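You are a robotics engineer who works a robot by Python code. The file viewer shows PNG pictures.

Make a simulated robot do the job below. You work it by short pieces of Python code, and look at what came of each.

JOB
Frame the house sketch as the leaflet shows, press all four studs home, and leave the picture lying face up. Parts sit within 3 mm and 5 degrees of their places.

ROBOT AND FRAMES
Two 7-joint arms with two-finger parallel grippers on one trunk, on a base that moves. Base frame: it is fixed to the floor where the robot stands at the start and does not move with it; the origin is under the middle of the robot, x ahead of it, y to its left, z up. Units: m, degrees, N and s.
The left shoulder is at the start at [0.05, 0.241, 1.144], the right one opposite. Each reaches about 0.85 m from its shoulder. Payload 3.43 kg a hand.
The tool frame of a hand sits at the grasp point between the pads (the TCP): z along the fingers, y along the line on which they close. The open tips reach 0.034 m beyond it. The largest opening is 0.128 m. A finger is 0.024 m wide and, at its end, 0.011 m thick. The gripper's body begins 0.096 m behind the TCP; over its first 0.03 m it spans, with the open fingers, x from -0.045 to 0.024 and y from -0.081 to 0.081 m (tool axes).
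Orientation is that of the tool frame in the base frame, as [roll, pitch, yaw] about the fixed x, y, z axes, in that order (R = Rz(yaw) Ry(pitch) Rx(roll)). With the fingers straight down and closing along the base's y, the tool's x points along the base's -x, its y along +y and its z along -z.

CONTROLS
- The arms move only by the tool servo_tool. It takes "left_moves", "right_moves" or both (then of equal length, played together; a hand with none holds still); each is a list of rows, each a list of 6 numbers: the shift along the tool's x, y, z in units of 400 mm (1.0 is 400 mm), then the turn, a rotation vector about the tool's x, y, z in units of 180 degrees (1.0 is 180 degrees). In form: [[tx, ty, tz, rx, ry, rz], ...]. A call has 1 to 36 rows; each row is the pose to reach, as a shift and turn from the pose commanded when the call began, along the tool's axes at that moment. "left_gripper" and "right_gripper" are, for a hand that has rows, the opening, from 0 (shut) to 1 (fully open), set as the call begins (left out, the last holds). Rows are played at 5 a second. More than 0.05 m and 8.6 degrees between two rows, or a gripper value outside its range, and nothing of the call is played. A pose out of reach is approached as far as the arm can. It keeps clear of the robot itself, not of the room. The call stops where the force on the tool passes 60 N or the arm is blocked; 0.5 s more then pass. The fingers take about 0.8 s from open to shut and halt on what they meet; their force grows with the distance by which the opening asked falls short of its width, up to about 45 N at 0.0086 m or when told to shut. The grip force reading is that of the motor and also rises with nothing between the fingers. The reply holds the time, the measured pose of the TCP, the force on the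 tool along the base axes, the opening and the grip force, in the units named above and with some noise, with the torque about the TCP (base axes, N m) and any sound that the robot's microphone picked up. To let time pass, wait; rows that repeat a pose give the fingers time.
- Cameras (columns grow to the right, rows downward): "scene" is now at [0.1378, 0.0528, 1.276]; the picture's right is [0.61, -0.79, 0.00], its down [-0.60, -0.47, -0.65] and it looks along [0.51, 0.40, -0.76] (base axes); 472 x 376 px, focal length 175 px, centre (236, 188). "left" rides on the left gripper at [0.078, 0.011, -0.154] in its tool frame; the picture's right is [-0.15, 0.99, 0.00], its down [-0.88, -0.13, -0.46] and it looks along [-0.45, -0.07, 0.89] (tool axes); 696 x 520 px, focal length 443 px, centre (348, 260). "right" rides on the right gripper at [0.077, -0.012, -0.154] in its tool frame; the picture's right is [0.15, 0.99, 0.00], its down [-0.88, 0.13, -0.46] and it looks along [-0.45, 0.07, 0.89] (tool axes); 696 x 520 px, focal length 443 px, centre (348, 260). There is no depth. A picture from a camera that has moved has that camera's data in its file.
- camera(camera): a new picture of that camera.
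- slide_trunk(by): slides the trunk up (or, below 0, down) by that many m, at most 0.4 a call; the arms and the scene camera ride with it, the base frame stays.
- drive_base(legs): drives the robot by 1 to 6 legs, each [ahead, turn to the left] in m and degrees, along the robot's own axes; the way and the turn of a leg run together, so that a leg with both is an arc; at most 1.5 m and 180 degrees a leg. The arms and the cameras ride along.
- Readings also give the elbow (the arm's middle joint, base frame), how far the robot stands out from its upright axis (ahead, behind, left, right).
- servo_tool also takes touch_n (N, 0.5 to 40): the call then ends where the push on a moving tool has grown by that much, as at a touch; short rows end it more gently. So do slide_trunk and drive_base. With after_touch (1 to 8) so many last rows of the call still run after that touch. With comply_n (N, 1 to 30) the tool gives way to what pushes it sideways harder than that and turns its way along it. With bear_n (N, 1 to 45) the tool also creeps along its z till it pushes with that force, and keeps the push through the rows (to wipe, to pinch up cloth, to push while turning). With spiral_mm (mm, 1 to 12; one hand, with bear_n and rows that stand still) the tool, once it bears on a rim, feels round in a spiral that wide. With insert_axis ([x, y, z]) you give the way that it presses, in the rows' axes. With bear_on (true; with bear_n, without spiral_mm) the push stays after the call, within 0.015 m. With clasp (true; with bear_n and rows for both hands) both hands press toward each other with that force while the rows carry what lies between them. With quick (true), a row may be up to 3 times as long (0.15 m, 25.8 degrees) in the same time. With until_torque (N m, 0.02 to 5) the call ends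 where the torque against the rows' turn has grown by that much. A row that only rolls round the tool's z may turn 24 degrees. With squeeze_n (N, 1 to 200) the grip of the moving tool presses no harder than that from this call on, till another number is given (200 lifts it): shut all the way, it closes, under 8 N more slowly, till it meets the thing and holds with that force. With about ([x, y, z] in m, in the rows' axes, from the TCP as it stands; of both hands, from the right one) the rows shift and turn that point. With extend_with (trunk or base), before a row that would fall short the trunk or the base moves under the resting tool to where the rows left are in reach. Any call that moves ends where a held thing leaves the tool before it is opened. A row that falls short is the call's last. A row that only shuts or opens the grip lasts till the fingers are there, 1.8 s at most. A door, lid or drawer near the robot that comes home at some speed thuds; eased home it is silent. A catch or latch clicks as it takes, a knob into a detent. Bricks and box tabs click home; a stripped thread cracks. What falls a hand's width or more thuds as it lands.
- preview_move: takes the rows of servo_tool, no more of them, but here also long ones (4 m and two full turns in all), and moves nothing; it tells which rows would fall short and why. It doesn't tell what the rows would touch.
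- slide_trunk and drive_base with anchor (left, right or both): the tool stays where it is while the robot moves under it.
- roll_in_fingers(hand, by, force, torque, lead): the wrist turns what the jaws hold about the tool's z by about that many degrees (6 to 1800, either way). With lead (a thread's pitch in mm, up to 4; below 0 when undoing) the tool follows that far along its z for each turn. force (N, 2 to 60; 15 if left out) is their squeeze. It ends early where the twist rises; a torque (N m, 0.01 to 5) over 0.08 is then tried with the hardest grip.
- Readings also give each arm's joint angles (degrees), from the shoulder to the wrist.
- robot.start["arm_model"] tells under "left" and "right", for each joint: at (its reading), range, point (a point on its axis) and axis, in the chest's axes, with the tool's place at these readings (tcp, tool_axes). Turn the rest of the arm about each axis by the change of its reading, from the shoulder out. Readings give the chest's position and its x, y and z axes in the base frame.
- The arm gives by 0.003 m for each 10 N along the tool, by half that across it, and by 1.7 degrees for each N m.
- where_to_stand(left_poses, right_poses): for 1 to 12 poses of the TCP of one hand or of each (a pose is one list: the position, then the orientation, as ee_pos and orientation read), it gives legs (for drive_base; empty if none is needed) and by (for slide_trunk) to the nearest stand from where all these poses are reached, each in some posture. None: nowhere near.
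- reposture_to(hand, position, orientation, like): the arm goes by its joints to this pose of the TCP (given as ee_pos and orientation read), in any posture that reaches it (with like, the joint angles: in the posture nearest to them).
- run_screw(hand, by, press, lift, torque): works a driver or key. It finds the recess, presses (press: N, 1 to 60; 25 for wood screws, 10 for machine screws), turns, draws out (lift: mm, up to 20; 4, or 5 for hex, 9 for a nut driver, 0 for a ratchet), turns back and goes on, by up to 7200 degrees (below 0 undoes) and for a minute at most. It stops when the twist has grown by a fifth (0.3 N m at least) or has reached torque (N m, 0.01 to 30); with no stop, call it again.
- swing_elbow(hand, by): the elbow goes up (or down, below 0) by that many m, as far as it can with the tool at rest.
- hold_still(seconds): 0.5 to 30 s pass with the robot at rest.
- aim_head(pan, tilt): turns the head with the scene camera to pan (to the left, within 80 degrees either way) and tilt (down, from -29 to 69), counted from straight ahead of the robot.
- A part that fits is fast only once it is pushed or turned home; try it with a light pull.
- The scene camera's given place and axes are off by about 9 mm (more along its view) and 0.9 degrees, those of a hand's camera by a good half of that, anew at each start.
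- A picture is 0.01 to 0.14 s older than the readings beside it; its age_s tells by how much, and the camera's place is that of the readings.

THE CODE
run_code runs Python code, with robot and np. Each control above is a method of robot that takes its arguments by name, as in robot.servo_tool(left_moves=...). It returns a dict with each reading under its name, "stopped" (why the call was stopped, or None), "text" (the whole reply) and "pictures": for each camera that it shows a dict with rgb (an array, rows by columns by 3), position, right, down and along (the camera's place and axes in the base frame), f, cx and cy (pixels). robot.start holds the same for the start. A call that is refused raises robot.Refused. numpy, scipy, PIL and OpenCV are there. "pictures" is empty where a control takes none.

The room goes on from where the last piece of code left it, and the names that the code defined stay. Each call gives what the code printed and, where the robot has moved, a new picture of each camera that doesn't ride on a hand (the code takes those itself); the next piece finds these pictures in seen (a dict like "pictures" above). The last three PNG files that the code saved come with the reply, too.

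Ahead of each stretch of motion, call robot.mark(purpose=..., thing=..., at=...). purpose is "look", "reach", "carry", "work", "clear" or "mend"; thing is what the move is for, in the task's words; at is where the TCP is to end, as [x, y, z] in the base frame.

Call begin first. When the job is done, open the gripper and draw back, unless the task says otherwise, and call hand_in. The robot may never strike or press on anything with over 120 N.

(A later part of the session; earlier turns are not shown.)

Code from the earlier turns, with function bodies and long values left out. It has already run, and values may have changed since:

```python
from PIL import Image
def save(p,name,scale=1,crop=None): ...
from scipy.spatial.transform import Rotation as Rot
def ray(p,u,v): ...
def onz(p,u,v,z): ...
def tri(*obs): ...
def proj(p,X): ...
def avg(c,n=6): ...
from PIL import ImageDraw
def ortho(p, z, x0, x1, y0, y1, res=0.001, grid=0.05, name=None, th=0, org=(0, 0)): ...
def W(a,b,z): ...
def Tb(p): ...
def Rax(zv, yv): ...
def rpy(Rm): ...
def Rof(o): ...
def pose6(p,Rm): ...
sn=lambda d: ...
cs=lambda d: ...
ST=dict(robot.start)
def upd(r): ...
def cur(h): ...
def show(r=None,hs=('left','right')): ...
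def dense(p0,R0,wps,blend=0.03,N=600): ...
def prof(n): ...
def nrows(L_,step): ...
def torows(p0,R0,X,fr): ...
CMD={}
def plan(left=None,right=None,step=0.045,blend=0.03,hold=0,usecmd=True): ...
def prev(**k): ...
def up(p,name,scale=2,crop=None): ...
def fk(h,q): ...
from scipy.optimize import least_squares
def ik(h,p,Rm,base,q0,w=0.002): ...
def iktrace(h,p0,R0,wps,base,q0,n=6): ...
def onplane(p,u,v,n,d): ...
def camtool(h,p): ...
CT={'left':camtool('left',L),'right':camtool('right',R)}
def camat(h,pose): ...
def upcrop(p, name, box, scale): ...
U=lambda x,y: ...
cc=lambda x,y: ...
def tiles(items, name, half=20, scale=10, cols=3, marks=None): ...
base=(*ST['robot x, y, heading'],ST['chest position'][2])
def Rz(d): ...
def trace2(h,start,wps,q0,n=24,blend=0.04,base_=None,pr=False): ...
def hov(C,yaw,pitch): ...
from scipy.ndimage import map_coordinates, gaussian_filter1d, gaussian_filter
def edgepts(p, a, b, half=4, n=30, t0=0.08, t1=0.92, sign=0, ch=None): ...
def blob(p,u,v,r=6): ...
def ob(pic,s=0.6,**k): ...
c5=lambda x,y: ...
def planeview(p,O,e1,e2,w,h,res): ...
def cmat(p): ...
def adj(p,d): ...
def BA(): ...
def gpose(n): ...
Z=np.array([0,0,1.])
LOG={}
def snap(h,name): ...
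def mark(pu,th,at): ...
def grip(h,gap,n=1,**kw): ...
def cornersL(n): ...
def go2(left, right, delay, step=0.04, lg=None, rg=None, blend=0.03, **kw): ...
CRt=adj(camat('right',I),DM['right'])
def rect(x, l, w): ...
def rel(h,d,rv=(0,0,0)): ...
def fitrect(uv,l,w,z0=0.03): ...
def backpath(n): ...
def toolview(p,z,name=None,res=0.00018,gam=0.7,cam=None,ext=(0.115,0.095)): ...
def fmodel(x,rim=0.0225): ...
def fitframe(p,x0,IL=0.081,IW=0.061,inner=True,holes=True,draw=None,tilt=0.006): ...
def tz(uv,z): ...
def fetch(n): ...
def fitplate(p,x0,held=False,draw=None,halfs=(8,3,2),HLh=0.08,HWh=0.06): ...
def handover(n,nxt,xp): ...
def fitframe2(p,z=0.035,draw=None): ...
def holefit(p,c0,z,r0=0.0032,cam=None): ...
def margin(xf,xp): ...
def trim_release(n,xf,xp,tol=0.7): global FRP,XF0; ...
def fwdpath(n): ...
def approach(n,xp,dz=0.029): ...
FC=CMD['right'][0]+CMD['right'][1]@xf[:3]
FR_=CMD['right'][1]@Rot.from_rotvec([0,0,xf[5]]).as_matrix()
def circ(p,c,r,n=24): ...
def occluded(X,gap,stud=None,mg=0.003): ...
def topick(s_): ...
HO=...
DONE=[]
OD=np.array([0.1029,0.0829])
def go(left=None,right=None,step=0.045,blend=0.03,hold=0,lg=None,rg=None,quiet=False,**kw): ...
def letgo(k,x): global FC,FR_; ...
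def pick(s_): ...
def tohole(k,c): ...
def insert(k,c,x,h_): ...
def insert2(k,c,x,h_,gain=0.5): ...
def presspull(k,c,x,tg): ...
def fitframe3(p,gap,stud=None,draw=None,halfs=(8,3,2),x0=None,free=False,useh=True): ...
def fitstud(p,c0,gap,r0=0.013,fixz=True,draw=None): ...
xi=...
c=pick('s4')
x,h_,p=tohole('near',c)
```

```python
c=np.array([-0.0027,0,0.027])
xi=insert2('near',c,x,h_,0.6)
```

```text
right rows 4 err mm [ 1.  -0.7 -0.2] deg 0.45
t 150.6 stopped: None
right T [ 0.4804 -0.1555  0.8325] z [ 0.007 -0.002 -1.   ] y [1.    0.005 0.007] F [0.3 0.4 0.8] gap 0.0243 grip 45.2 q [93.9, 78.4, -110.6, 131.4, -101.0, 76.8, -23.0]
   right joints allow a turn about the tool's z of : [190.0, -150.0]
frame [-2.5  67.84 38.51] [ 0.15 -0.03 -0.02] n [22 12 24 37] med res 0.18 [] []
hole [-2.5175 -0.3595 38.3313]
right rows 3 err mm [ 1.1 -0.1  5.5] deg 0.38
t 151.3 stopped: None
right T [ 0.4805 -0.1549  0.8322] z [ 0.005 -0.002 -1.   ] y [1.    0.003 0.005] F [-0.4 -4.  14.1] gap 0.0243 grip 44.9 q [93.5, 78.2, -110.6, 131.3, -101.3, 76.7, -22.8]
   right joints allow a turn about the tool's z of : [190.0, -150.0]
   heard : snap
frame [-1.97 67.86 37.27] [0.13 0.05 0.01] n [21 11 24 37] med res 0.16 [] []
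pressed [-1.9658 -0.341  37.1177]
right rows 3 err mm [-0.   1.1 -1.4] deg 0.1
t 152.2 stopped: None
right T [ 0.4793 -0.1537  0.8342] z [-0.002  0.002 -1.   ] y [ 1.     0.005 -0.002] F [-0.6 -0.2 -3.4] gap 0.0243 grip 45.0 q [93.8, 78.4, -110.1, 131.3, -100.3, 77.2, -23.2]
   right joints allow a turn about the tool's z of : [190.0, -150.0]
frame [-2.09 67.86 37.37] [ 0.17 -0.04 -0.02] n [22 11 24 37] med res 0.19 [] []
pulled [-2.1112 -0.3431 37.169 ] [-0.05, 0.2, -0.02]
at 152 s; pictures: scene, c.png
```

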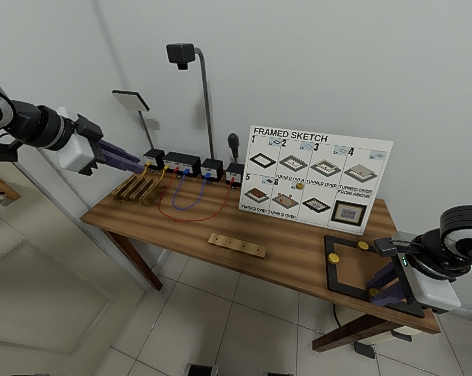

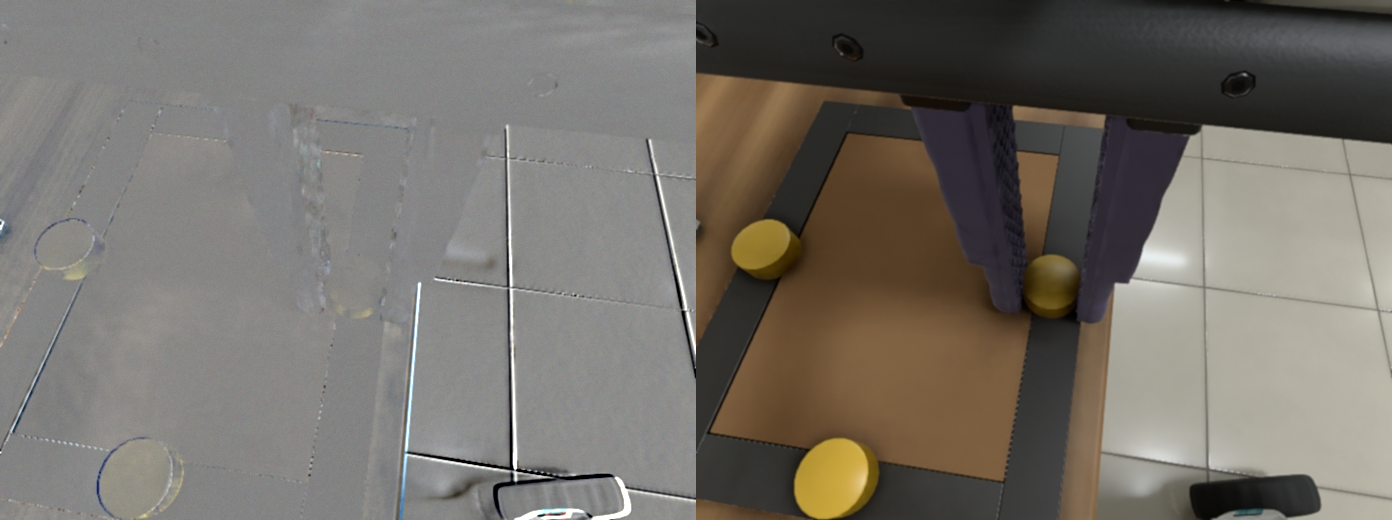

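```python
p=LOG['hovleft']['p'];xl=np.array([-0.08815,-0.00037,0.04817])
for uv in[U(1046,731),U(381,640)]:
    o,d=ray(CRt,*uv);X=o+d*(xl[0]+0.1029-o[0])/d[0];print('thickness',X[2]-xl[2],X[1])
p=LOG['gnear']['p'];tiles([(p,*U(825,800)),(LOG['hovleft']['p'],*U(1070,720))],'a.png',40,7,2)
t,Rm=CMD['right'];print(Tb(t))
GH=Rax([1,0,0],[0,0,1])
def roll(R0,deg): return R0@Rot.from_euler('z',deg,degrees=True).as_matrix()
q0=ST['right_joint angles']
for off in(0.035,-0.035):
    gp=W(0.405,-0.157+off,0.787)
    q=trace2('right',(t+W(-0.045,0,0),Rm),[(t+W(-0.05,0,0.04),Rm),(gp+W(-0.05,0,0.0),GH),(gp,GH),(gp+0.12*Z,GH)],q0,n=16,pr=True)
    for s_ in(1,-1):
        trace2('right',(gp+0.12*Z,GH),[(gp+0.12*Z,roll(GH,90*s_)),(gp+W(0.01,-2*off,0.1),roll(GH,179*s_)),(gp+W(0.01,-2*off,0.01),roll(GH,179*s_))],q,n=14)
```

```text
thickness 0.011573054412616628 -0.08286385401338943
thickness 0.013769467067364531 0.08214257473096878
[ 0.4793 -0.1548  0.8356]
[ 0.43 -0.15  0.84] [  93.   82. -111.  140. -104.   78.  -18.] 0.0 [ 0.33 -0.43  1.14] [ 0.43 -0.16  1.07]
[ 0.43 -0.15  0.87] [  97.   83. -108.  141.  -98.   82.  -19.] 0.12 [ 0.32 -0.43  1.14] [ 0.44 -0.16  1.1 ]
[ 0.42 -0.15  0.87] [  98.   83. -110.  141. -101.   81.  -18.] 0.36 [ 0.33 -0.43  1.14] [ 0.44 -0.15  1.1 ]
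[ 0.41 -0.15  0.86] [ 102.   81. -118.  141. -107.   76.  -16.] 0.61 [ 0.33 -0.43  1.15] [ 0.43 -0.15  1.08]
[ 0.41 -0.15  0.85] [ 118.   76. -142.  141. -114.   68.   -9.] 0.86 [ 0.35 -0.42  1.17] [ 0.43 -0.15  1.06]
[ 0.4  -0.14  0.84] [  81.   20. -144.  141. -147.  112.   67.] 1.03 [ 0.5  -0.17  1.08] [ 0.27 -0.03  0.94]
[ 0.39 -0.14  0.83] [  82.   16. -144.  141. -143.  112.   72.] 0.95 [ 0.5  -0.15  1.08] [ 0.27 -0.02  0.95]
[ 0.39 -0.14  0.82] [  86.   -3. -144.  141. -123.  112.   91.] 0.95 [ 0.49 -0.05  1.1 ] [0.23 0.   0.96]
[ 0.38 -0.13  0.82] [  87.  -18. -144.  141. -110.  112.  106.] 0.98 [0.46 0.03 1.11] [0.2  0.01 0.96]
[ 0.37 -0.13  0.81] [  88.  -20. -144.  141. -108.  112.  109.] 1.07 [0.45 0.03 1.12] [0.19 0.01 0.96]
[ 0.37 -0.13  0.8 ] [  88.  -20. -144.  141. -108.  112.  111.] 1.23 [0.45 0.03 1.12] [0.2  0.01 0.96]
[ 0.36 -0.12  0.79] [  89.  -20. -144.  141. -107.  112.  112.] 1.43 [0.45 0.03 1.12] [0.2  0.01 0.96]
[ 0.38 -0.12  0.79] [  91.  -20. -144.  141. -107.  112.  112.] 1.52 [0.45 0.03 1.13] [0.21 0.01 0.96]
[ 0.4  -0.12  0.81] [  95.  -20. -144.  141. -107.  112.  111.] 1.42 [0.45 0.03 1.15] [0.22 0.02 0.97]
[ 0.4  -0.12  0.86] [  99.  -20. -144.  141. -104.  112.  111.] 1.28 [0.45 0.03 1.17] [0.23 0.02 0.97]
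[ 0.4  -0.12  0.91] [ 104.  -20. -144.  141. -101.  112.  111.] 1.23 [0.45 0.03 1.2 ] [0.24 0.02 0.98]
right len 0.73 end [ 104.  -20. -144.  141. -101.  112.  111.] maxstep [38. 56. 23.  1. 32. 44. 76.] min|j6| 68.0 maxj4 141.0 err 1.518 elbow [0.45 0.03 1.2 ] wrist [0.24 0.02 0.98]
right len 1.13 end [ -62.    1.    7.  118. -161.  -35.   80.] maxstep [128.  62. 105.  12.  25. 140.  93.] min|j6| 28.0 maxj4 141.0 err 2.243 elbow [-0.06 -0.21  0.98] wrist [ 0.18 -0.19  0.8 ]
right len 1.13 end [  93.  -20. -144.  141.  -99.  112.  -62.] maxstep [ 6.  0.  0.  0.  5.  0. 15.] min|j6| 112.0 maxj4 141.0 err 1.808 elbow [0.45 0.03 1.14] wrist [0.21 0.02 0.96]
[ 0.43 -0.15  0.84] [  93.   82. -111.  140. -104.   78.  -18.] 0.0 [ 0.33 -0.43  1.14] [ 0.43 -0.16  1.07]
[ 0.43 -0.16  0.87] [  97.   84. -108.  141.  -98.   82.  -19.] 0.12 [ 0.32 -0.43  1.14] [ 0.44 -0.16  1.1 ]
[ 0.42 -0.16  0.87] [  98.   85. -110.  141. -101.   80.  -20.] 0.36 [ 0.31 -0.43  1.14] [ 0.44 -0.16  1.1 ]
[ 0.41 -0.16  0.86] [ 102.   88. -118.  141. -107.   76.  -22.] 0.6 [ 0.3  -0.44  1.14] [ 0.43 -0.18  1.08]
[ 0.41 -0.17  0.85] [ 115.   97. -135.  141. -114.   69.  -30.] 0.84 [ 0.25 -0.45  1.12] [ 0.42 -0.21  1.06]
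[ 0.4  -0.17  0.84] [  90.  129. -144.  141. -161.   18.  -37.] 0.95 [ 0.07 -0.43  1.13] [ 0.28 -0.28  0.96]
[ 0.39 -0.17  0.83] [  87.  138. -144.  141. -161.    9.  -46.] 0.87 [ 0.03 -0.41  1.14] [ 0.25 -0.3   0.96]
[ 0.39 -0.18  0.82] [  85.  144. -144.  141. -161.    2.  -52.] 0.84 [ 0.01 -0.39  1.15] [ 0.23 -0.3   0.96]
[ 0.38 -0.18  0.82] [  85.  144. -144.  141. -161.    0.  -54.] 0.89 [ 0.01 -0.39  1.15] [ 0.22 -0.3   0.96]
[ 0.37 -0.18  0.81] [  24.   68. -129.  138.  -71. -109. -147.] 0.0 [ 0.3  -0.41  1.02] [ 0.15 -0.18  0.89]
[ 0.37 -0.19  0.8 ] [  11.   65. -118.  129.  -79. -112. -146.] 0.0 [ 0.28 -0.41  1.  ] [ 0.14 -0.19  0.85]
[ 0.36 -0.19  0.79] [  -1.   62. -105.  119.  -87. -112. -144.] 0.0 [ 0.25 -0.4   0.98] [ 0.12 -0.19  0.81]
[ 0.38 -0.19  0.79] [   0.   61. -103.  115.  -87. -112. -142.] 0.0 [ 0.26 -0.4   0.97] [ 0.14 -0.19  0.79]
[ 0.4  -0.19  0.81] [   3.   65. -102.  121.  -86. -109. -144.] 0.0 [ 0.26 -0.41  0.99] [ 0.17 -0.19  0.81]
[ 0.4  -0.19  0.86] [   3.   71. -102.  131.  -88. -109. -149.] 0.0 [ 0.27 -0.42  1.02] [ 0.17 -0.19  0.86]
[ 0.4  -0.19  0.91] [   3.   77. -103.  141.  -92. -109. -153.] 0.0 [ 0.27 -0.44  1.05] [ 0.17 -0.19  0.91]
right len 0.73 end [   3.   77. -103.  141.  -92. -109. -153.] maxstep [ 61.  76.  18.  10.  90. 110.  93.] min|j6| 0.0 maxj4 141.0 err 0.952 elbow [ 0.27 -0.44  1.05] wrist [ 0.17 -0.19  0.91]
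right len 1.13 end [   5.   53.  -98.  118.  -84. -107.   25.] maxstep [ 1.  7.  1. 17.  4.  1. 15.] min|j6| 107.0 maxj4 141.0 err 0.0 elbow [ 0.27 -0.37  0.94] wrist [ 0.18 -0.12  0.8 ]
right len 1.13 end [  84.   26. -144.  141. -161.  112. -115.] maxstep [108.  80. 111.   5.  18.  86.  54.] min|j6| 0.0 maxj4 141.0 err 2.302 elbow [ 0.5 -0.2  1.1] wrist [ 0.3  -0.04  0.95]
at 152 s; pictures: a.png
```

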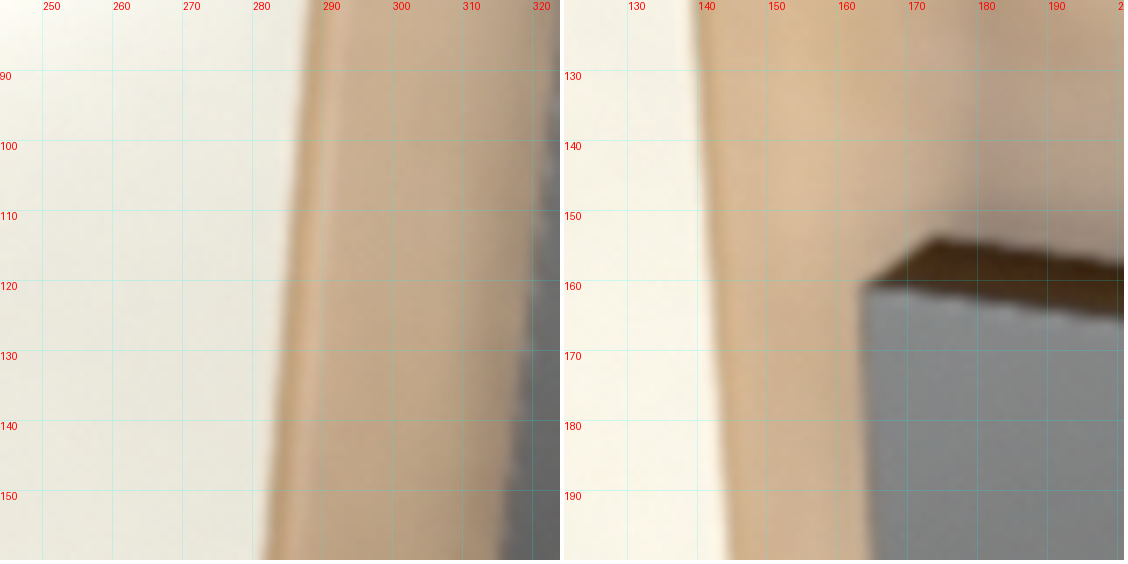

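```python
r=prev(right=[(t+W(-0.047,0,0),Rm)])
for bk_ in(0.18,0.24):
    hd=np.array([cs(base[2]),sn(base[2]),0]);b2=(base[0]-bk_*hd[0],base[1]-bk_*hd[1],base[2],base[3]);print('back',bk_,Tb([b2[0],b2[1],0]))
    st=(t+W(-0.047,0,0.03)-bk_*hd,Rm)
    for off in(-0.035,):
        gp=W(0.405,-0.157+off,0.787)
        q=trace2('right',st,[(gp+W(-0.05,0,0.0),GH),(gp,GH),(gp+0.1*Z,GH)],[96,83,-108,141,-99,81,-18],n=14,pr=True,base_=b2)
        for s_ in(1,-1):
            trace2('right',(gp+0.1*Z,GH),[(gp+0.1*Z,roll(GH,90*s_)),(gp+W(0.01,-2*off,0.1),roll(GH,179*s_)),(gp+W(0.01,-2*off,0.01),roll(GH,179*s_))],q,n=14,base_=b2)
```

```text
{'right_moves': 2}
every row is in reach
back 0.18 [-0.0798  0.0364  0.    ]
[ 0.26 -0.2   0.87] [  97.   83. -108.  141.  -98.   82.  -19.] 0.03 [ 0.15 -0.47  1.14] [ 0.26 -0.2   1.1 ]
[ 0.27 -0.2   0.86] [  96.   83. -110.  141. -105.   79.  -18.] 0.19 [ 0.15 -0.47  1.14] [ 0.26 -0.2   1.09]
[ 0.28 -0.2   0.85] [  96.   83. -114.  141. -114.   75.  -16.] 0.34 [ 0.15 -0.47  1.14] [ 0.26 -0.2   1.08]
[ 0.29 -0.19  0.84] [ 100.   83. -123.  141. -126.   69.  -11.] 0.48 [ 0.15 -0.47  1.14] [ 0.25 -0.2   1.05]
[ 0.3  -0.19  0.83] [ 109.   80. -143.  141. -146.   62.    0.] 0.58 [ 0.16 -0.47  1.15] [ 0.23 -0.21  1.02]
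[ 0.31 -0.19  0.83] [ -30.  -20.   26.  141. -161.   60. -114.] 0.52 [-0.13 -0.12  0.88] [ 0.15 -0.22  0.94]
[ 0.32 -0.19  0.82] [ -39.  -20.   20.  141. -161.   43. -114.] 0.28 [-0.17 -0.13  0.9 ] [ 0.12 -0.2   0.92]
[ 0.32 -0.19  0.81] [ -42.  -20.   17.  141. -161.   35. -114.] 0.03 [-0.18 -0.13  0.91] [ 0.12 -0.2   0.92]
[ 0.33 -0.19  0.8 ] [ -44.  -15.   14.  134. -157.   17. -115.] 0.0 [-0.19 -0.16  0.92] [ 0.11 -0.19  0.88]
[ 0.34 -0.19  0.8 ] [ -44.   -8.   10.  125. -155.   -0. -113.] 0.0 [-0.18 -0.19  0.91] [ 0.11 -0.19  0.84]
[ 0.36 -0.19  0.79] [ -40.   -3.    7.  116. -156.  -13. -111.] 0.0 [-0.16 -0.22  0.89] [ 0.12 -0.19  0.8 ]
[ 0.39 -0.19  0.79] [ -34.   -2.    8.  112. -156.  -13. -111.] 0.0 [-0.13 -0.21  0.88] [ 0.16 -0.19  0.79]
[ 0.41 -0.19  0.83] [ -33.   -5.   11.  120. -156.   -4. -112.] 0.0 [-0.13 -0.2   0.87] [ 0.17 -0.19  0.83]
[ 0.41 -0.19  0.89] [ -33.   -9.   13.  130. -158.    7. -112.] 0.0 [-0.13 -0.18  0.87] [ 0.17 -0.19  0.89]
right len 0.67 end [ -33.   -9.   13.  130. -158.    7. -112.] maxstep [139. 100. 169.  10.  20.  18. 115.] min|j6| 0.0 maxj4 141.0 err 0.577 elbow [-0.13 -0.18  0.87] wrist [ 0.17 -0.19  0.89]
right len 1.13 end [ -28.  -11.    3.  109. -151.  -12.   53.] maxstep [ 1.  9.  3. 16. 12. 16. 25.] min|j6| 4.0 maxj4 130.0 err 0.002 elbow [-0.11 -0.16  0.87] wrist [ 0.18 -0.12  0.8 ]
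right len 1.13 end [  83.   15. -144.  113. -161.  112. -115.] maxstep [108.  49. 136.  16.   3.  53.  63.] min|j6| 5.0 maxj4 141.0 err 1.361 elbow [ 0.33 -0.19  1.09] wrist [ 0.21 -0.02  0.87]
back 0.24 [-0.1383  0.0227  0.    ]
[ 0.2  -0.21  0.87] [  97.   83. -108.  141.  -98.   82.  -19.] 0.03 [ 0.09 -0.49  1.14] [ 0.2  -0.21  1.1 ]
[ 0.21 -0.21  0.86] [  96.   83. -110.  141. -106.   79.  -17.] 0.15 [ 0.09 -0.48  1.14] [ 0.2  -0.21  1.09]
[ 0.23 -0.21  0.85] [  95.   82. -113.  141. -116.   75.  -14.] 0.27 [ 0.09 -0.48  1.14] [ 0.2  -0.21  1.08]
[ 0.25 -0.2   0.84] [  96.   81. -120.  141. -129.   70.   -8.] 0.36 [ 0.1  -0.48  1.14] [ 0.19 -0.21  1.05]
[ 0.26 -0.2   0.83] [  98.   78. -131.  141. -148.   66.    3.] 0.41 [ 0.11 -0.47  1.14] [ 0.17 -0.21  1.02]
[ 0.28 -0.2   0.83] [  69.   78. -106.  141. -161.   71.    5.] 0.41 [ 0.11 -0.47  1.11] [ 0.16 -0.2   1.  ]
[ 0.29 -0.2   0.82] [  99.   49. -144.  141. -161.   89.   39.] 0.52 [ 0.22 -0.37  1.16] [ 0.14 -0.14  0.99]
[ 0.31 -0.2   0.81] [  93.   36. -144.  137. -161.  103.   51.] 0.67 [ 0.26 -0.31  1.14] [ 0.13 -0.11  0.96]
[ 0.32 -0.2   0.8 ] [  87.   28. -144.  130. -161.  112.   59.] 0.8 [ 0.27 -0.27  1.11] [ 0.12 -0.09  0.92]
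[ 0.34 -0.19  0.8 ] [  85.   25. -144.  122. -161.  112.   61.] 0.93 [ 0.27 -0.25  1.1 ] [ 0.14 -0.08  0.89]
[ 0.36 -0.19  0.79] [  82.   22. -144.  114. -161.  112.   63.] 1.04 [ 0.27 -0.24  1.09] [ 0.16 -0.06  0.87]
[ 0.39 -0.19  0.79] [  82.   20. -144.  108. -161.  112.   64.] 1.05 [ 0.27 -0.23  1.09] [ 0.19 -0.06  0.85]
[ 0.41 -0.19  0.83] [  89.   23. -144.  114. -161.  112.   61.] 1.0 [ 0.27 -0.24  1.12] [ 0.2  -0.06  0.89]
[ 0.41 -0.19  0.89] [  98.   27. -144.  124. -161.  112.   57.] 0.93 [ 0.27 -0.26  1.17] [ 0.19 -0.07  0.95]
right len 0.67 end [  98.   27. -144.  124. -161.  112.   57.] maxstep [30. 29. 38. 10. 20. 18. 34.] min|j6| 66.0 maxj4 141.0 err 1.046 elbow [ 0.27 -0.26  1.17] wrist [ 0.19 -0.07  0.95]
right len 1.13 end [  56.   62.  -80.  120. -161.   63.  169.] maxstep [23. 12. 26. 10.  0. 11. 15.] min|j6| 63.0 maxj4 130.0 err 1.584 elbow [ 0.16 -0.43  1.06] wrist [ 0.27 -0.16  1.  ]
right len 1.13 end [  82.   12. -144.  102. -161.  111. -116.] maxstep [13.  5.  0. 15.  0.  1. 15.] min|j6| 111.0 maxj4 124.0 err 0.929 elbow [ 0.27 -0.18  1.08] wrist [ 0.19 -0.02  0.85]
at 152 s; pictures: scene
```

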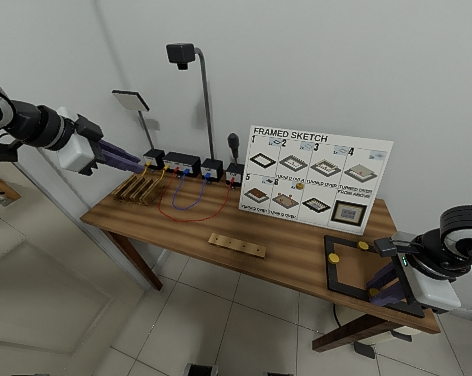

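```python
def jpath(h,q0,q1,b_,n=9):
    Rb=Rz(b_[2]);cb=np.array([b_[0],b_[1],b_[3]])
    for f in np.linspace(0,1,n):
        t_,R_,pts=fk(h,np.array(q0)+(np.array(q1)-q0)*f);print('  tcp',Tb(Rb@t_+cb).round(2),'z',Tb(Rb@R_[:,2]).round(2),'cam',Tb(Rb@(t_+R_@CT[h]['position'])+cb).round(2),'el',Tb(Rb@pts[3]+cb).round(2),'wr',Tb(Rb@pts[5]+cb).round(2))
qs=np.array([96,83,-108,141,-99,81,-18.])
for bk_ in(0.15,0.2):
    b2=(base[0]-bk_*hd[0],base[1]-bk_*hd[1],base[2],base[3]);print('back',bk_,Tb([b2[0],b2[1],0]))
    gp=W(0.405,-0.192,0.787)
    q,e,pts=ik('right',gp+W(-0.06,0,0.02),GH,b2,np.array([0,50,-75,115,-80,-65,-130.]),0.01);print(q.round(),e)
    jpath('right',qs,q,b2)
    trace2('right',(gp+W(-0.06,0,0.02),GH),[(gp,GH),(gp+0.06*Z,GH),(gp+W(0,0.04,0.11),roll(GH,90)),(gp+W(0.01,0.07,0.06),roll(GH,179.9)),(gp+W(0.01,0.07,0.01),roll(GH,179.9))],q,n=10,base_=b2,pr=True)
```

```text
back 0.15 [-0.0506  0.0433  0.    ]
[  -7.   61.  -71.  120.  -80.  -89. -149.] 3.402012651250498e-05
  tcp [ 0.29 -0.19  0.86] z [ 0.01  0.01 -1.  ] cam [ 0.28 -0.11  1.02] el [ 0.18 -0.46  1.14] wr [ 0.29 -0.19  1.1 ]
  tcp [ 0.28 -0.11  0.84] z [-0.05  0.34 -0.94] cam [ 0.26 -0.09  1.01] el [ 0.19 -0.46  1.13] wr [ 0.29 -0.18  1.06]
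  tcp [ 0.28 -0.03  0.84] z [-0.05  0.62 -0.78] cam [ 0.24 -0.08  1.  ] el [ 0.2  -0.45  1.11] wr [ 0.29 -0.18  1.02]
  tcp [0.29 0.02 0.85] z [ 0.03  0.83 -0.56] cam [ 0.23 -0.08  0.98] el [ 0.2  -0.45  1.09] wr [ 0.28 -0.18  0.98]
  tcp [0.31 0.04 0.86] z [ 0.21  0.92 -0.32] cam [ 0.22 -0.07  0.96] el [ 0.2  -0.44  1.06] wr [ 0.26 -0.18  0.94]
  tcp [0.34 0.03 0.87] z [ 0.47  0.87 -0.14] cam [ 0.21 -0.07  0.92] el [ 0.18 -0.44  1.04] wr [ 0.23 -0.18  0.9 ]
  tcp [ 0.37 -0.02  0.86] z [ 0.73  0.69 -0.03] cam [ 0.21 -0.07  0.89] el [ 0.16 -0.44  1.01] wr [ 0.2  -0.18  0.86]
  tcp [ 0.38 -0.1   0.83] z [0.93 0.38 0.  ] cam [ 0.2  -0.08  0.84] el [ 0.13 -0.44  0.99] wr [ 0.16 -0.18  0.83]
  tcp [ 0.35 -0.19  0.81] z [1. 0. 0.] cam [ 0.19 -0.12  0.79] el [ 0.1  -0.44  0.98] wr [ 0.11 -0.19  0.81]
[ 0.34 -0.19  0.81] [  -7.   61.  -71.  120.  -80.  -89. -149.] 0.0 [ 0.1  -0.44  0.98] [ 0.11 -0.19  0.81]
[ 0.4  -0.19  0.84] [  -1.   65.  -66.  124.  -70.  -82. -150.] 0.0 [ 0.12 -0.45  1.  ] [ 0.17 -0.19  0.84]
[ 0.4  -0.18  0.86] [  -2.   65.  -63.  128.  -69.  -82. -131.] 0.0 [ 0.12 -0.45  1.  ] [ 0.17 -0.18  0.86]
[ 0.4  -0.17  0.87] [  -3.   64.  -61.  130.  -68.  -82. -112.] 0.0 [ 0.12 -0.44  0.99] [ 0.17 -0.17  0.87]
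[ 0.4  -0.16  0.89] [ -3.  62. -59. 133. -67. -81. -93.] 0.0 [ 0.11 -0.44  0.98] [ 0.17 -0.16  0.89]
[ 0.41 -0.15  0.89] [ -4.  60. -56. 134. -67. -80. -73.] 0.0 [ 0.11 -0.43  0.97] [ 0.17 -0.15  0.89]
[ 0.41 -0.14  0.88] [ -6.  57. -55. 131. -69. -78. -50.] 0.0 [ 0.1  -0.42  0.96] [ 0.17 -0.14  0.88]
[ 0.41 -0.13  0.87] [ -7.  53. -53. 128. -70. -76. -27.] 0.0 [ 0.1  -0.41  0.94] [ 0.17 -0.13  0.87]
[ 0.41 -0.13  0.86] [ -8.  50. -52. 125. -72. -74.  -3.] 0.0 [ 0.09 -0.4   0.93] [ 0.18 -0.13  0.86]
[ 0.42 -0.12  0.8 ] [ -7.  44. -54. 112. -78. -72.  19.] 0.0 [ 0.08 -0.38  0.91] [ 0.18 -0.12  0.8 ]
right len 1.22 end [ -7.  44. -54. 112. -78. -72.  19.] maxstep [ 6.  6.  5. 12. 10.  7. 23.] min|j6| 72.0 maxj4 134.0 err 0.0 elbow [ 0.08 -0.38  0.91] wrist [ 0.18 -0.12  0.8 ]
back 0.2 [-0.0993  0.0318  0.    ]
[  -2.   59.  -68.  117.  -74.  -83. -151.] 3.785752993092808e-05
  tcp [ 0.24 -0.2   0.86] z [ 0.01  0.01 -1.  ] cam [ 0.23 -0.12  1.02] el [ 0.13 -0.48  1.14] wr [ 0.24 -0.2   1.1 ]
  tcp [ 0.24 -0.12  0.84] z [-0.04  0.33 -0.94] cam [ 0.21 -0.1   1.01] el [ 0.14 -0.47  1.13] wr [ 0.25 -0.2   1.06]
  tcp [ 0.24 -0.04  0.84] z [-0.04  0.62 -0.79] cam [ 0.2  -0.09  1.01] el [ 0.15 -0.46  1.11] wr [ 0.25 -0.19  1.03]
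  tcp [0.25 0.01 0.86] z [ 0.04  0.82 -0.56] cam [ 0.2  -0.08  0.99] el [ 0.16 -0.46  1.09] wr [ 0.24 -0.19  0.99]
  tcp [0.28 0.03 0.87] z [ 0.21  0.92 -0.33] cam [ 0.19 -0.08  0.97] el [ 0.16 -0.45  1.06] wr [ 0.23 -0.18  0.95]
  tcp [0.32 0.03 0.88] z [ 0.46  0.88 -0.14] cam [ 0.19 -0.07  0.93] el [ 0.14 -0.45  1.04] wr [ 0.21 -0.18  0.91]
  tcp [ 0.36 -0.02  0.87] z [ 0.72  0.69 -0.02] cam [ 0.19 -0.07  0.89] el [ 0.13 -0.44  1.01] wr [ 0.18 -0.18  0.87]
  tcp [ 0.37 -0.1   0.84] z [0.92 0.38 0.01] cam [ 0.2  -0.08  0.85] el [ 0.1  -0.44  0.99] wr [ 0.15 -0.19  0.84]
  tcp [ 0.35 -0.19  0.81] z [1. 0. 0.] cam [ 0.19 -0.12  0.79] el [ 0.07 -0.44  0.97] wr [ 0.11 -0.19  0.81]
[ 0.34 -0.19  0.81] [  -2.   59.  -68.  117.  -74.  -83. -151.] 0.0 [ 0.07 -0.44  0.97] [ 0.11 -0.19  0.81]
[ 0.4  -0.19  0.84] [   5.   62.  -63.  119.  -65.  -76. -152.] 0.0 [ 0.09 -0.44  0.98] [ 0.17 -0.19  0.84]
[ 0.4  -0.18  0.86] [   4.   61.  -60.  123.  -63.  -76. -134.] 0.0 [ 0.09 -0.44  0.98] [ 0.17 -0.18  0.86]
[ 0.4  -0.17  0.87] [   3.   60.  -57.  125.  -62.  -75. -115.] 0.0 [ 0.08 -0.44  0.97] [ 0.17 -0.17  0.87]
[ 0.4  -0.16  0.89] [  1.  58. -53. 127. -61. -74. -96.] 0.0 [ 0.08 -0.44  0.97] [ 0.17 -0.16  0.89]
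[ 0.41 -0.15  0.89] [ -0.  55. -50. 128. -61. -73. -76.] 0.0 [ 0.07 -0.43  0.95] [ 0.17 -0.15  0.89]
[ 0.41 -0.14  0.88] [ -2.  51. -48. 125. -63. -70. -54.] 0.0 [ 0.06 -0.42  0.94] [ 0.17 -0.14  0.88]
[ 0.41 -0.13  0.87] [ -4.  47. -46. 123. -65. -68. -31.] 0.0 [ 0.05 -0.4   0.92] [ 0.17 -0.13  0.87]
[ 0.41 -0.13  0.86] [ -5.  43. -44. 119. -68. -65.  -8.] 0.0 [ 0.04 -0.39  0.91] [ 0.18 -0.13  0.86]
[ 0.42 -0.12  0.8 ] [ -5.  38. -46. 107. -76. -63.  16.] 0.0 [ 0.04 -0.37  0.89] [ 0.18 -0.12  0.8 ]
right len 1.22 end [ -5.  38. -46. 107. -76. -63.  16.] maxstep [ 7.  5.  5. 12. 10.  7. 24.] min|j6| 63.0 maxj4 128.0 err 0.0 elbow [ 0.04 -0.37  0.89] wrist [ 0.18 -0.12  0.8 ]
at 152 s; pictures: none, as the robot has not moved
```

```python
t,Rm=CMD['right'];tg=t+W(-0.043,0,-0.0032)
mark('carry','frame',tg)
go(right=[(t+W(-0.036,0,0),Rm),(tg,Rm)],step=0.014,blend=0.005)
mark('clear','frame',tg+0.035*Z)
grip('right',0.045);DONE.append('near')
go(right=[(tg+W(0.004,0,0.035),Rm)],step=0.025)
p=snap('right','over');x=fitframe3(p,0.045,x0=[-0.002,0.064,0.072,0,0,0],draw='a.png')
t,Rm=CMD['right'];FC=t+Rm@x[:3];FR_=Rm@Rot.from_rotvec([0,0,x[5]]).as_matrix();print(Tb(FC),Tb(FR_[:,0]))
t2,R2_=cur('right');print(Tb(t2+R2_@x[:3]))
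```

```text
right rows 5 err mm [-0.2 -0.9  0.3] deg 0.1
t 153.7 stopped: None
right T [ 0.4361 -0.1557  0.8327] z [-0.002  0.002 -1.   ] y [ 1.     0.005 -0.002] F [-1.1 -0.7 -3.6] gap 0.0243 grip 44.9 q [91.8, 83.0, -110.6, 139.9, -104.3, 77.9, -18.7]
   right joints allow a turn about the tool's z of : [190.0, -150.0]
t 154.4 stopped: None
right T [ 0.4377 -0.1561  0.833 ] z [-0.     0.002 -1.   ] y [ 1.     0.005 -0.   ] F [-0.5  0.4 -0.8] gap 0.0455 grip 0.0 q [91.8, 82.9, -110.5, 139.8, -104.2, 77.8, -18.8]
   left_mean force : [-0.14, -0.12, 0.22]
   right_mean force : [-0.11, -0.24, -1.36]
   right joints allow a turn about the tool's z of : [190.0, -150.0]
right rows 2 err mm [-0.1  0.2  0.1] deg 0.03
t 155.3 stopped: None
right T [ 0.4403 -0.1546  0.8675] z [-0.     0.002 -1.   ] y [ 1.     0.005 -0.   ] F [-0.4 -0.4  0.3] gap 0.0455 grip 0.1 q [95.7, 83.8, -105.7, 140.8, -97.3, 83.2, -19.7]
   right joints allow a turn about the tool's z of : [190.0, -150.0]
frame [-3.46 64.72 73.7 ] [-0.02 -0.07 -0.04] n [22 22 57 53] med res 0.18 [] []
[ 0.5051 -0.1578  0.7937] [-0.0063  1.      0.0017]
[ 0.505  -0.1576  0.7938]
at 155 s; pictures: scene, a.png
```

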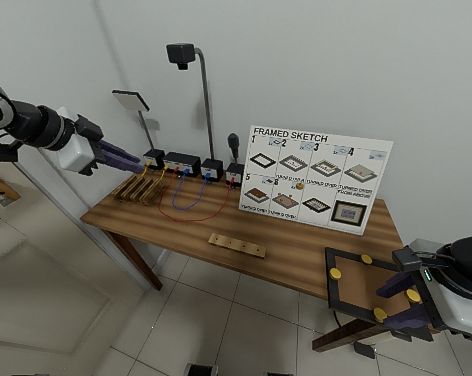

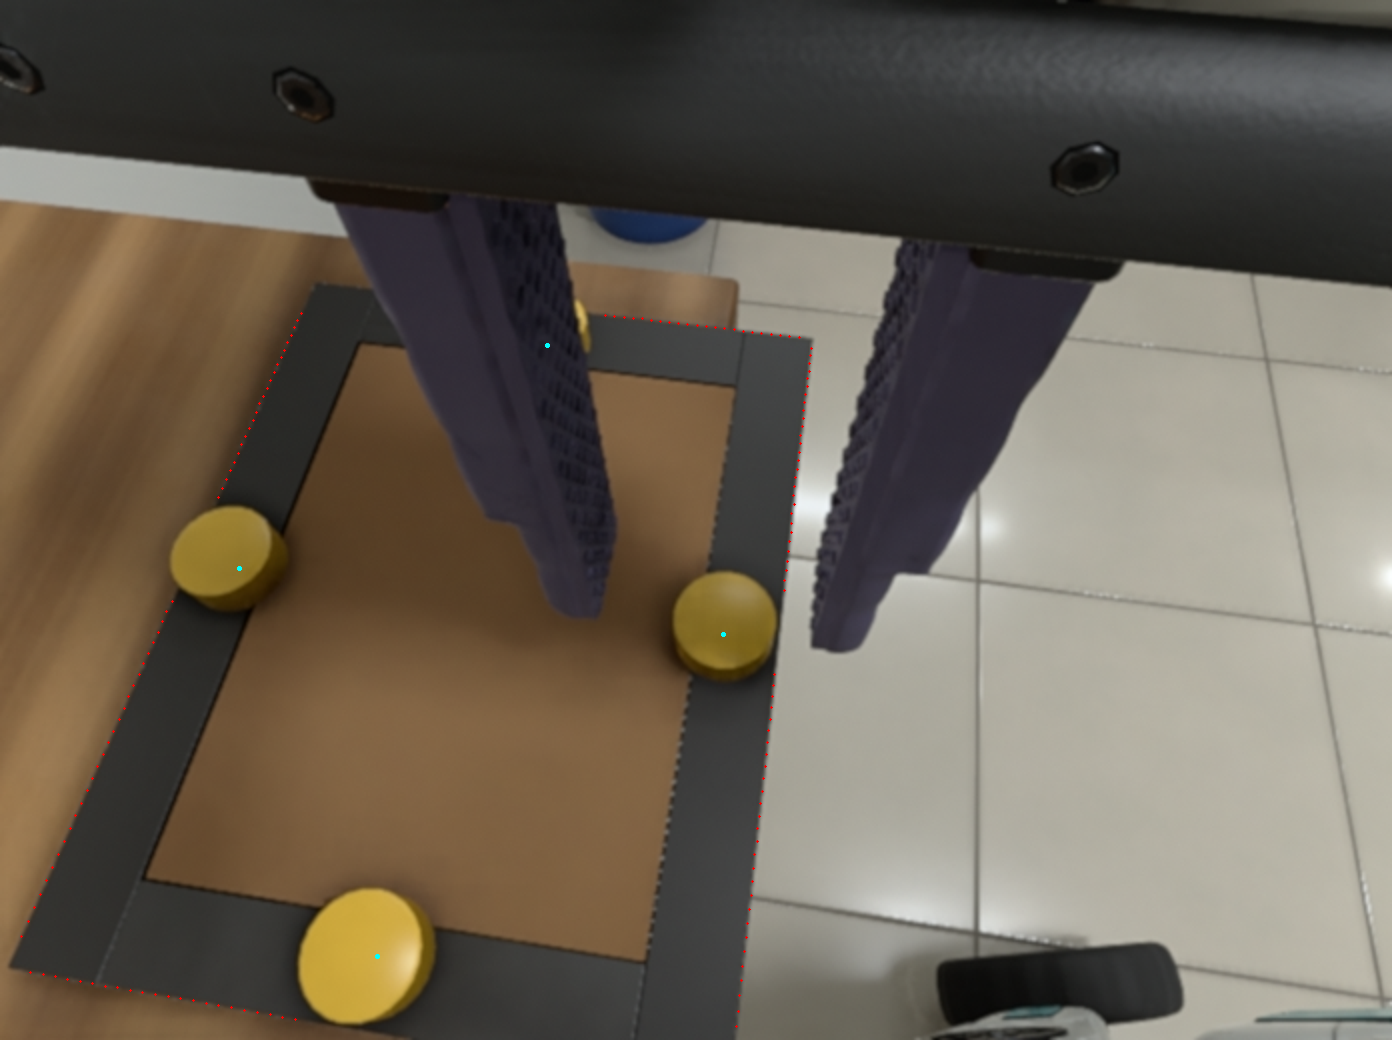

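```python
print('table edge',Tb(t+Rm@onz(CRt,*U(738,305),0.0737+0.014)))
gp=W(0.5051-0.0829+0.018-0.034,-0.1578-0.031,0.7877);print(Tb(gp))
mark('reach','frame',gp)
r=upd(robot.drive_base(legs=[[-0.16,0]]));CMD.clear();show(r,['right']);print(ST['robot x, y, heading'])
base=(*ST['robot x, y, heading'],ST['chest position'][2])
pg=gp+W(-0.065,0,0.0)
q,e,pts=ik('right',pg,GH,base,np.array([-5,52,-62,115,-78,-75,-142.]),0.01);print(q.round(),e)
jpath('right',ST['right_joint angles'],q,base)
```

```text
table edge [ 0.449  -0.2836  0.7795]
[ 0.4062 -0.1888  0.7877]
t 157.0 stopped: None
right T [ 0.2808 -0.1908  0.867 ] z [ 0.003  0.002 -1.   ] y [1.    0.009 0.003] F [ 0.5 -0.1  0. ] gap 0.0455 grip 0.1 q [95.7, 84.0, -105.6, 141.0, -97.5, 83.1, -19.7]
[-0.0717, 0.0184, 31.9]
[ -12.   57.  -64.  116.  -82.  -84. -149.] 1.1479367173657926e-05
  tcp [ 0.28 -0.19  0.87] z [ 0.  0. -1.] cam [ 0.27 -0.12  1.02] el [ 0.16 -0.47  1.14] wr [ 0.28 -0.19  1.1 ]
  tcp [ 0.28 -0.11  0.84] z [-0.04  0.32 -0.95] cam [ 0.25 -0.09  1.01] el [ 0.18 -0.46  1.13] wr [ 0.29 -0.19  1.07]
  tcp [ 0.28 -0.04  0.84] z [-0.04  0.6  -0.8 ] cam [ 0.24 -0.08  1.  ] el [ 0.19 -0.45  1.11] wr [ 0.29 -0.18  1.02]
  tcp [0.29 0.01 0.84] z [ 0.04  0.82 -0.58] cam [ 0.23 -0.08  0.98] el [ 0.19 -0.45  1.08] wr [ 0.28 -0.18  0.98]
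  tcp [0.31 0.04 0.86] z [ 0.21  0.92 -0.34] cam [ 0.22 -0.07  0.95] el [ 0.19 -0.44  1.05] wr [ 0.26 -0.17  0.94]
  tcp [0.34 0.03 0.86] z [ 0.45  0.88 -0.14] cam [ 0.22 -0.07  0.92] el [ 0.17 -0.44  1.02] wr [ 0.24 -0.17  0.89]
  tcp [ 0.37 -0.01  0.84] z [ 0.72  0.7  -0.03] cam [ 0.21 -0.06  0.87] el [ 0.15 -0.43  0.99] wr [ 0.2  -0.18  0.85]
  tcp [ 0.38 -0.09  0.82] z [0.92 0.39 0.01] cam [ 0.2  -0.08  0.83] el [ 0.11 -0.43  0.97] wr [ 0.16 -0.18  0.82]
  tcp [ 0.34 -0.19  0.79] z [ 1.  0. -0.] cam [ 0.19 -0.11  0.78] el [ 0.07 -0.43  0.96] wr [ 0.11 -0.19  0.79]
at 157 s; pictures: scene
```

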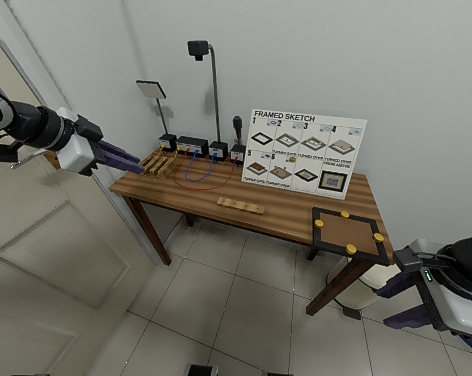

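```python
GH=Rz(0.36)@Rax([1,0,0],[0,0,1])
pg=W(0.315,-0.189,0.85)
q,e,pts=ik('right',pg,GH,base,np.array([-5,52,-55,125,-78,-75,-142.]),0.01);print(q.round(),e)
jpath('right',ST['right_joint angles'],q,base)
try:
    r=upd(robot.reposture_to(hand='right',position=[float(v) for v in pg],orientation=[float(v) for v in rpy(GH)],like=[float(v) for v in q]));show(r,['right'])
    p=snap('right','lev');up(p,'a.png',2)
except robot.Refused as ex: print('refused',ex)
```

```text
[ -19.   63.  -61.  130.  -83.  -87. -155.] 2.3597599029801238e-05
  tcp [ 0.28 -0.19  0.87] z [ 0.  0. -1.] cam [ 0.27 -0.12  1.02] el [ 0.16 -0.47  1.14] wr [ 0.28 -0.19  1.1 ]
  tcp [ 0.27 -0.11  0.84] z [-0.05  0.33 -0.94] cam [ 0.24 -0.1   1.01] el [ 0.17 -0.46  1.13] wr [ 0.28 -0.19  1.07]
  tcp [ 0.25 -0.04  0.84] z [-0.07  0.62 -0.78] cam [ 0.22 -0.08  1.01] el [ 0.18 -0.46  1.11] wr [ 0.27 -0.18  1.03]
  tcp [0.25 0.02 0.86] z [-0.    0.84 -0.54] cam [ 0.2  -0.08  0.99] el [ 0.18 -0.45  1.09] wr [ 0.25 -0.18  0.99]
  tcp [0.27 0.05 0.88] z [ 0.17  0.94 -0.29] cam [ 0.18 -0.08  0.97] el [ 0.17 -0.45  1.06] wr [ 0.23 -0.18  0.95]
  tcp [0.3  0.04 0.9 ] z [ 0.42  0.9  -0.09] cam [ 0.17 -0.07  0.95] el [ 0.16 -0.45  1.03] wr [ 0.2  -0.18  0.92]
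  tcp [ 0.33 -0.01  0.89] z [0.7  0.71 0.02] cam [ 0.17 -0.07  0.91] el [ 0.13 -0.45  1.01] wr [ 0.17 -0.18  0.89]
  tcp [ 0.34 -0.09  0.87] z [0.92 0.4  0.04] cam [ 0.17 -0.08  0.88] el [ 0.1  -0.45  1.  ] wr [ 0.12 -0.18  0.87]
  tcp [ 0.32 -0.19  0.85] z [1.   0.01 0.  ] cam [ 0.16 -0.11  0.84] el [ 0.06 -0.45  0.99] wr [ 0.08 -0.19  0.85]
t 162.5 stopped: None
right T [ 0.3152 -0.1892  0.8499] z [ 1.     0.01  -0.002] y [ 0.002 -0.003  1.   ] F [ 0.1 -0.1 -0.2] gap 0.0455 grip 0.1 q [-19.7, 64.4, -60.4, 130.2, -83.1, -87.1, -154.5]
at 163 s; pictures: scene, a.png
```

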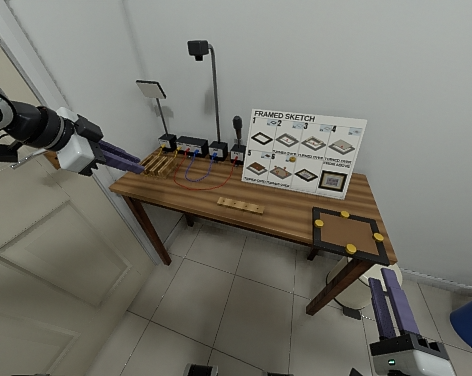

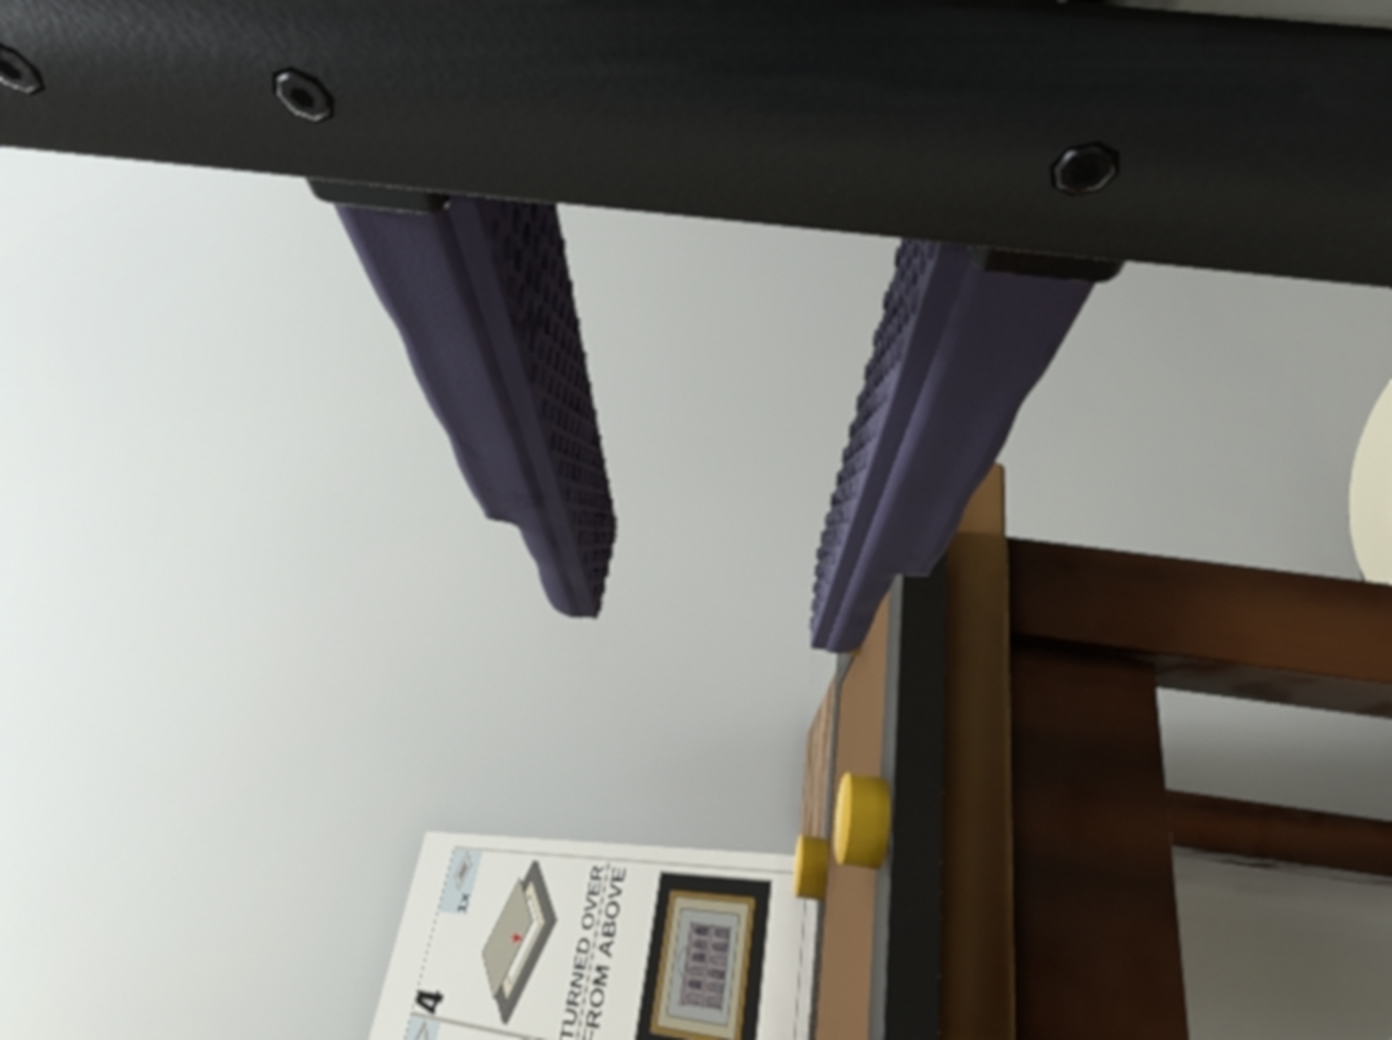

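```python
CMD['right']=(pg,GH)
def camnow(h='right'):
    t,Rm=CMD[h] if h in CMD else cur(h);return dict(position=t+Rm@CRt['position'],right=Rm@CRt['right'],down=Rm@CRt['down'],along=Rm@CRt['along'],f=443.4,cx=348,cy=260)
cm=camnow();sc=FC+FR_@HO['near']
ms=circ(cm,sc,0.013)+circ(cm,sc+0.011*Z,0.013)+[proj(cm,FC+FR_@[u,-0.0829,dz]) for u in np.arange(-0.04,0.04,0.005) for dz in(0,0.012)]
tiles([(p,*proj(cm,sc),ms)],'a.png',50,8,1)
print([Tb(onplane(cm,*U(*uv),[1,0,0],0.4222)) for uv in[(900,620),(886,1030),(946,620),(943,1030)]])
```

```text
[array([ 0.4222, -0.2164,  0.7942]), array([ 0.4222, -0.1053,  0.793 ]), array([ 0.4222, -0.2184,  0.7801]), array([ 0.4222, -0.1074,  0.7788])]
at 163 s; pictures: a.png
```

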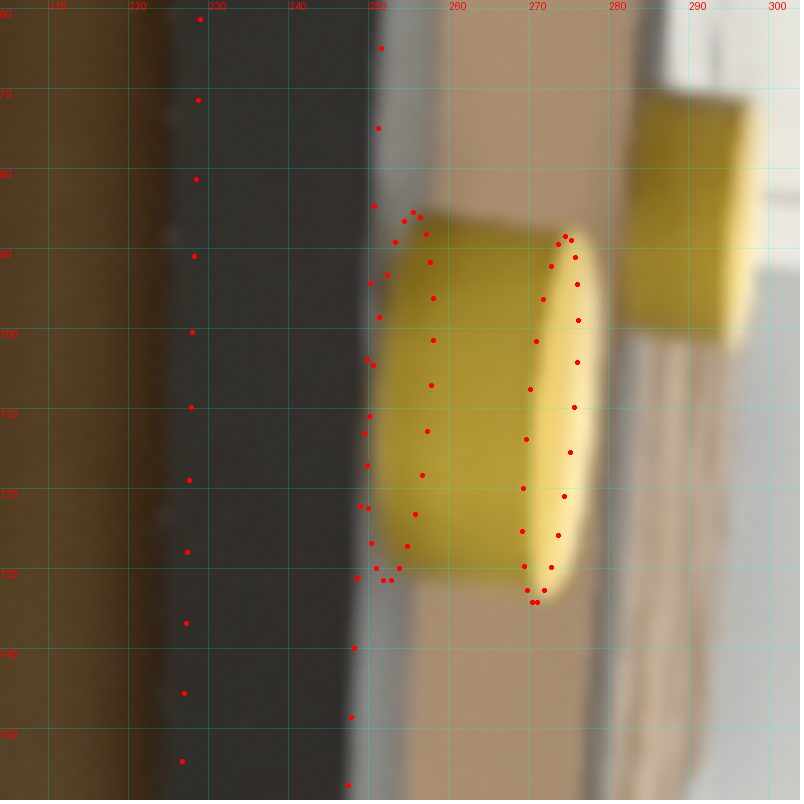

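```python
gp=W(0.4062,-0.1888,0.787)
mark('reach','frame',gp)
go(right=[(gp+W(-0.05,0,0),GH),(gp,GH)],step=0.022,blend=0.02)
p=snap('right','lev2');up(p,'a.png',2)
cm=camnow();ms=circ(cm,sc,0.013)+circ(cm,sc+0.012*Z,0.013)+[proj(cm,FC+FR_@[u,-0.0829,dz]) for u in np.arange(-0.04,0.04,0.005) for dz in(0,0.014)]
tiles([(p,*(proj(cm,sc)+[-15,25]),ms)],'b.png',75,6,1)
GE=roll(Rax([1,0,0],[0,0,1]),180)
ep=W(0.4085,-0.118,0.799)
flip=[(gp+0.05*Z,GH),(gp+W(0,0.035,0.115),roll(GH,90)),(ep+0.05*Z,GE),(ep+0.012*Z,GE)]
X,L_=dense(gp,GH,flip,0.02)
fc=[GH.T@(FC+FR_@[sx*0.103,sy*0.083,dz]-gp) for sx in(-1,1) for sy in(-1,1) for dz in(-0.012,0.014)]
print([round(min((x[:3]+Rot.from_quat(x[3:]).as_matrix()@c_)[2] for c_ in fc),3) for x in X[::25]])
r=prev(right=flip+[(ep,GE),(ep+W(-0.03,-0.03,0),GE),(ep+W(0.03,-0.03,0),GE)],step=0.05,blend=0.02)
```

```text
right rows 8 err mm [ 0.5 -0.5 -0.1] deg 0.33
t 164.5 stopped: None
right T [ 0.4067 -0.1893  0.7869] z [ 1.     0.01  -0.002] y [ 0.002 -0.003  1.   ] F [ 0.2 -0.2 -0.2] gap 0.0455 grip 0.0 q [-8.3, 56.4, -55.9, 111.4, -76.4, -73.7, -147.7]
   right joints allow a turn about the tool's z of : [320.0, -20.0]
[np.float64(0.78), np.float64(0.823), np.float64(0.825), np.float64(0.821), np.float64(0.818), np.float64(0.815), np.float64(0.813), np.float64(0.813), np.float64(0.813), np.float64(0.815), np.float64(0.818), np.float64(0.823), np.float64(0.828), np.float64(0.823), np.float64(0.818), np.float64(0.814), np.float64(0.812), np.float64(0.811), np.float64(0.811), np.float64(0.813), np.float64(0.816), np.float64(0.82), np.float64(0.824), np.float64(0.827)]
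{'right_moves': 27}
every row is in reach
at 165 s; pictures: scene, a.png, b.png
```

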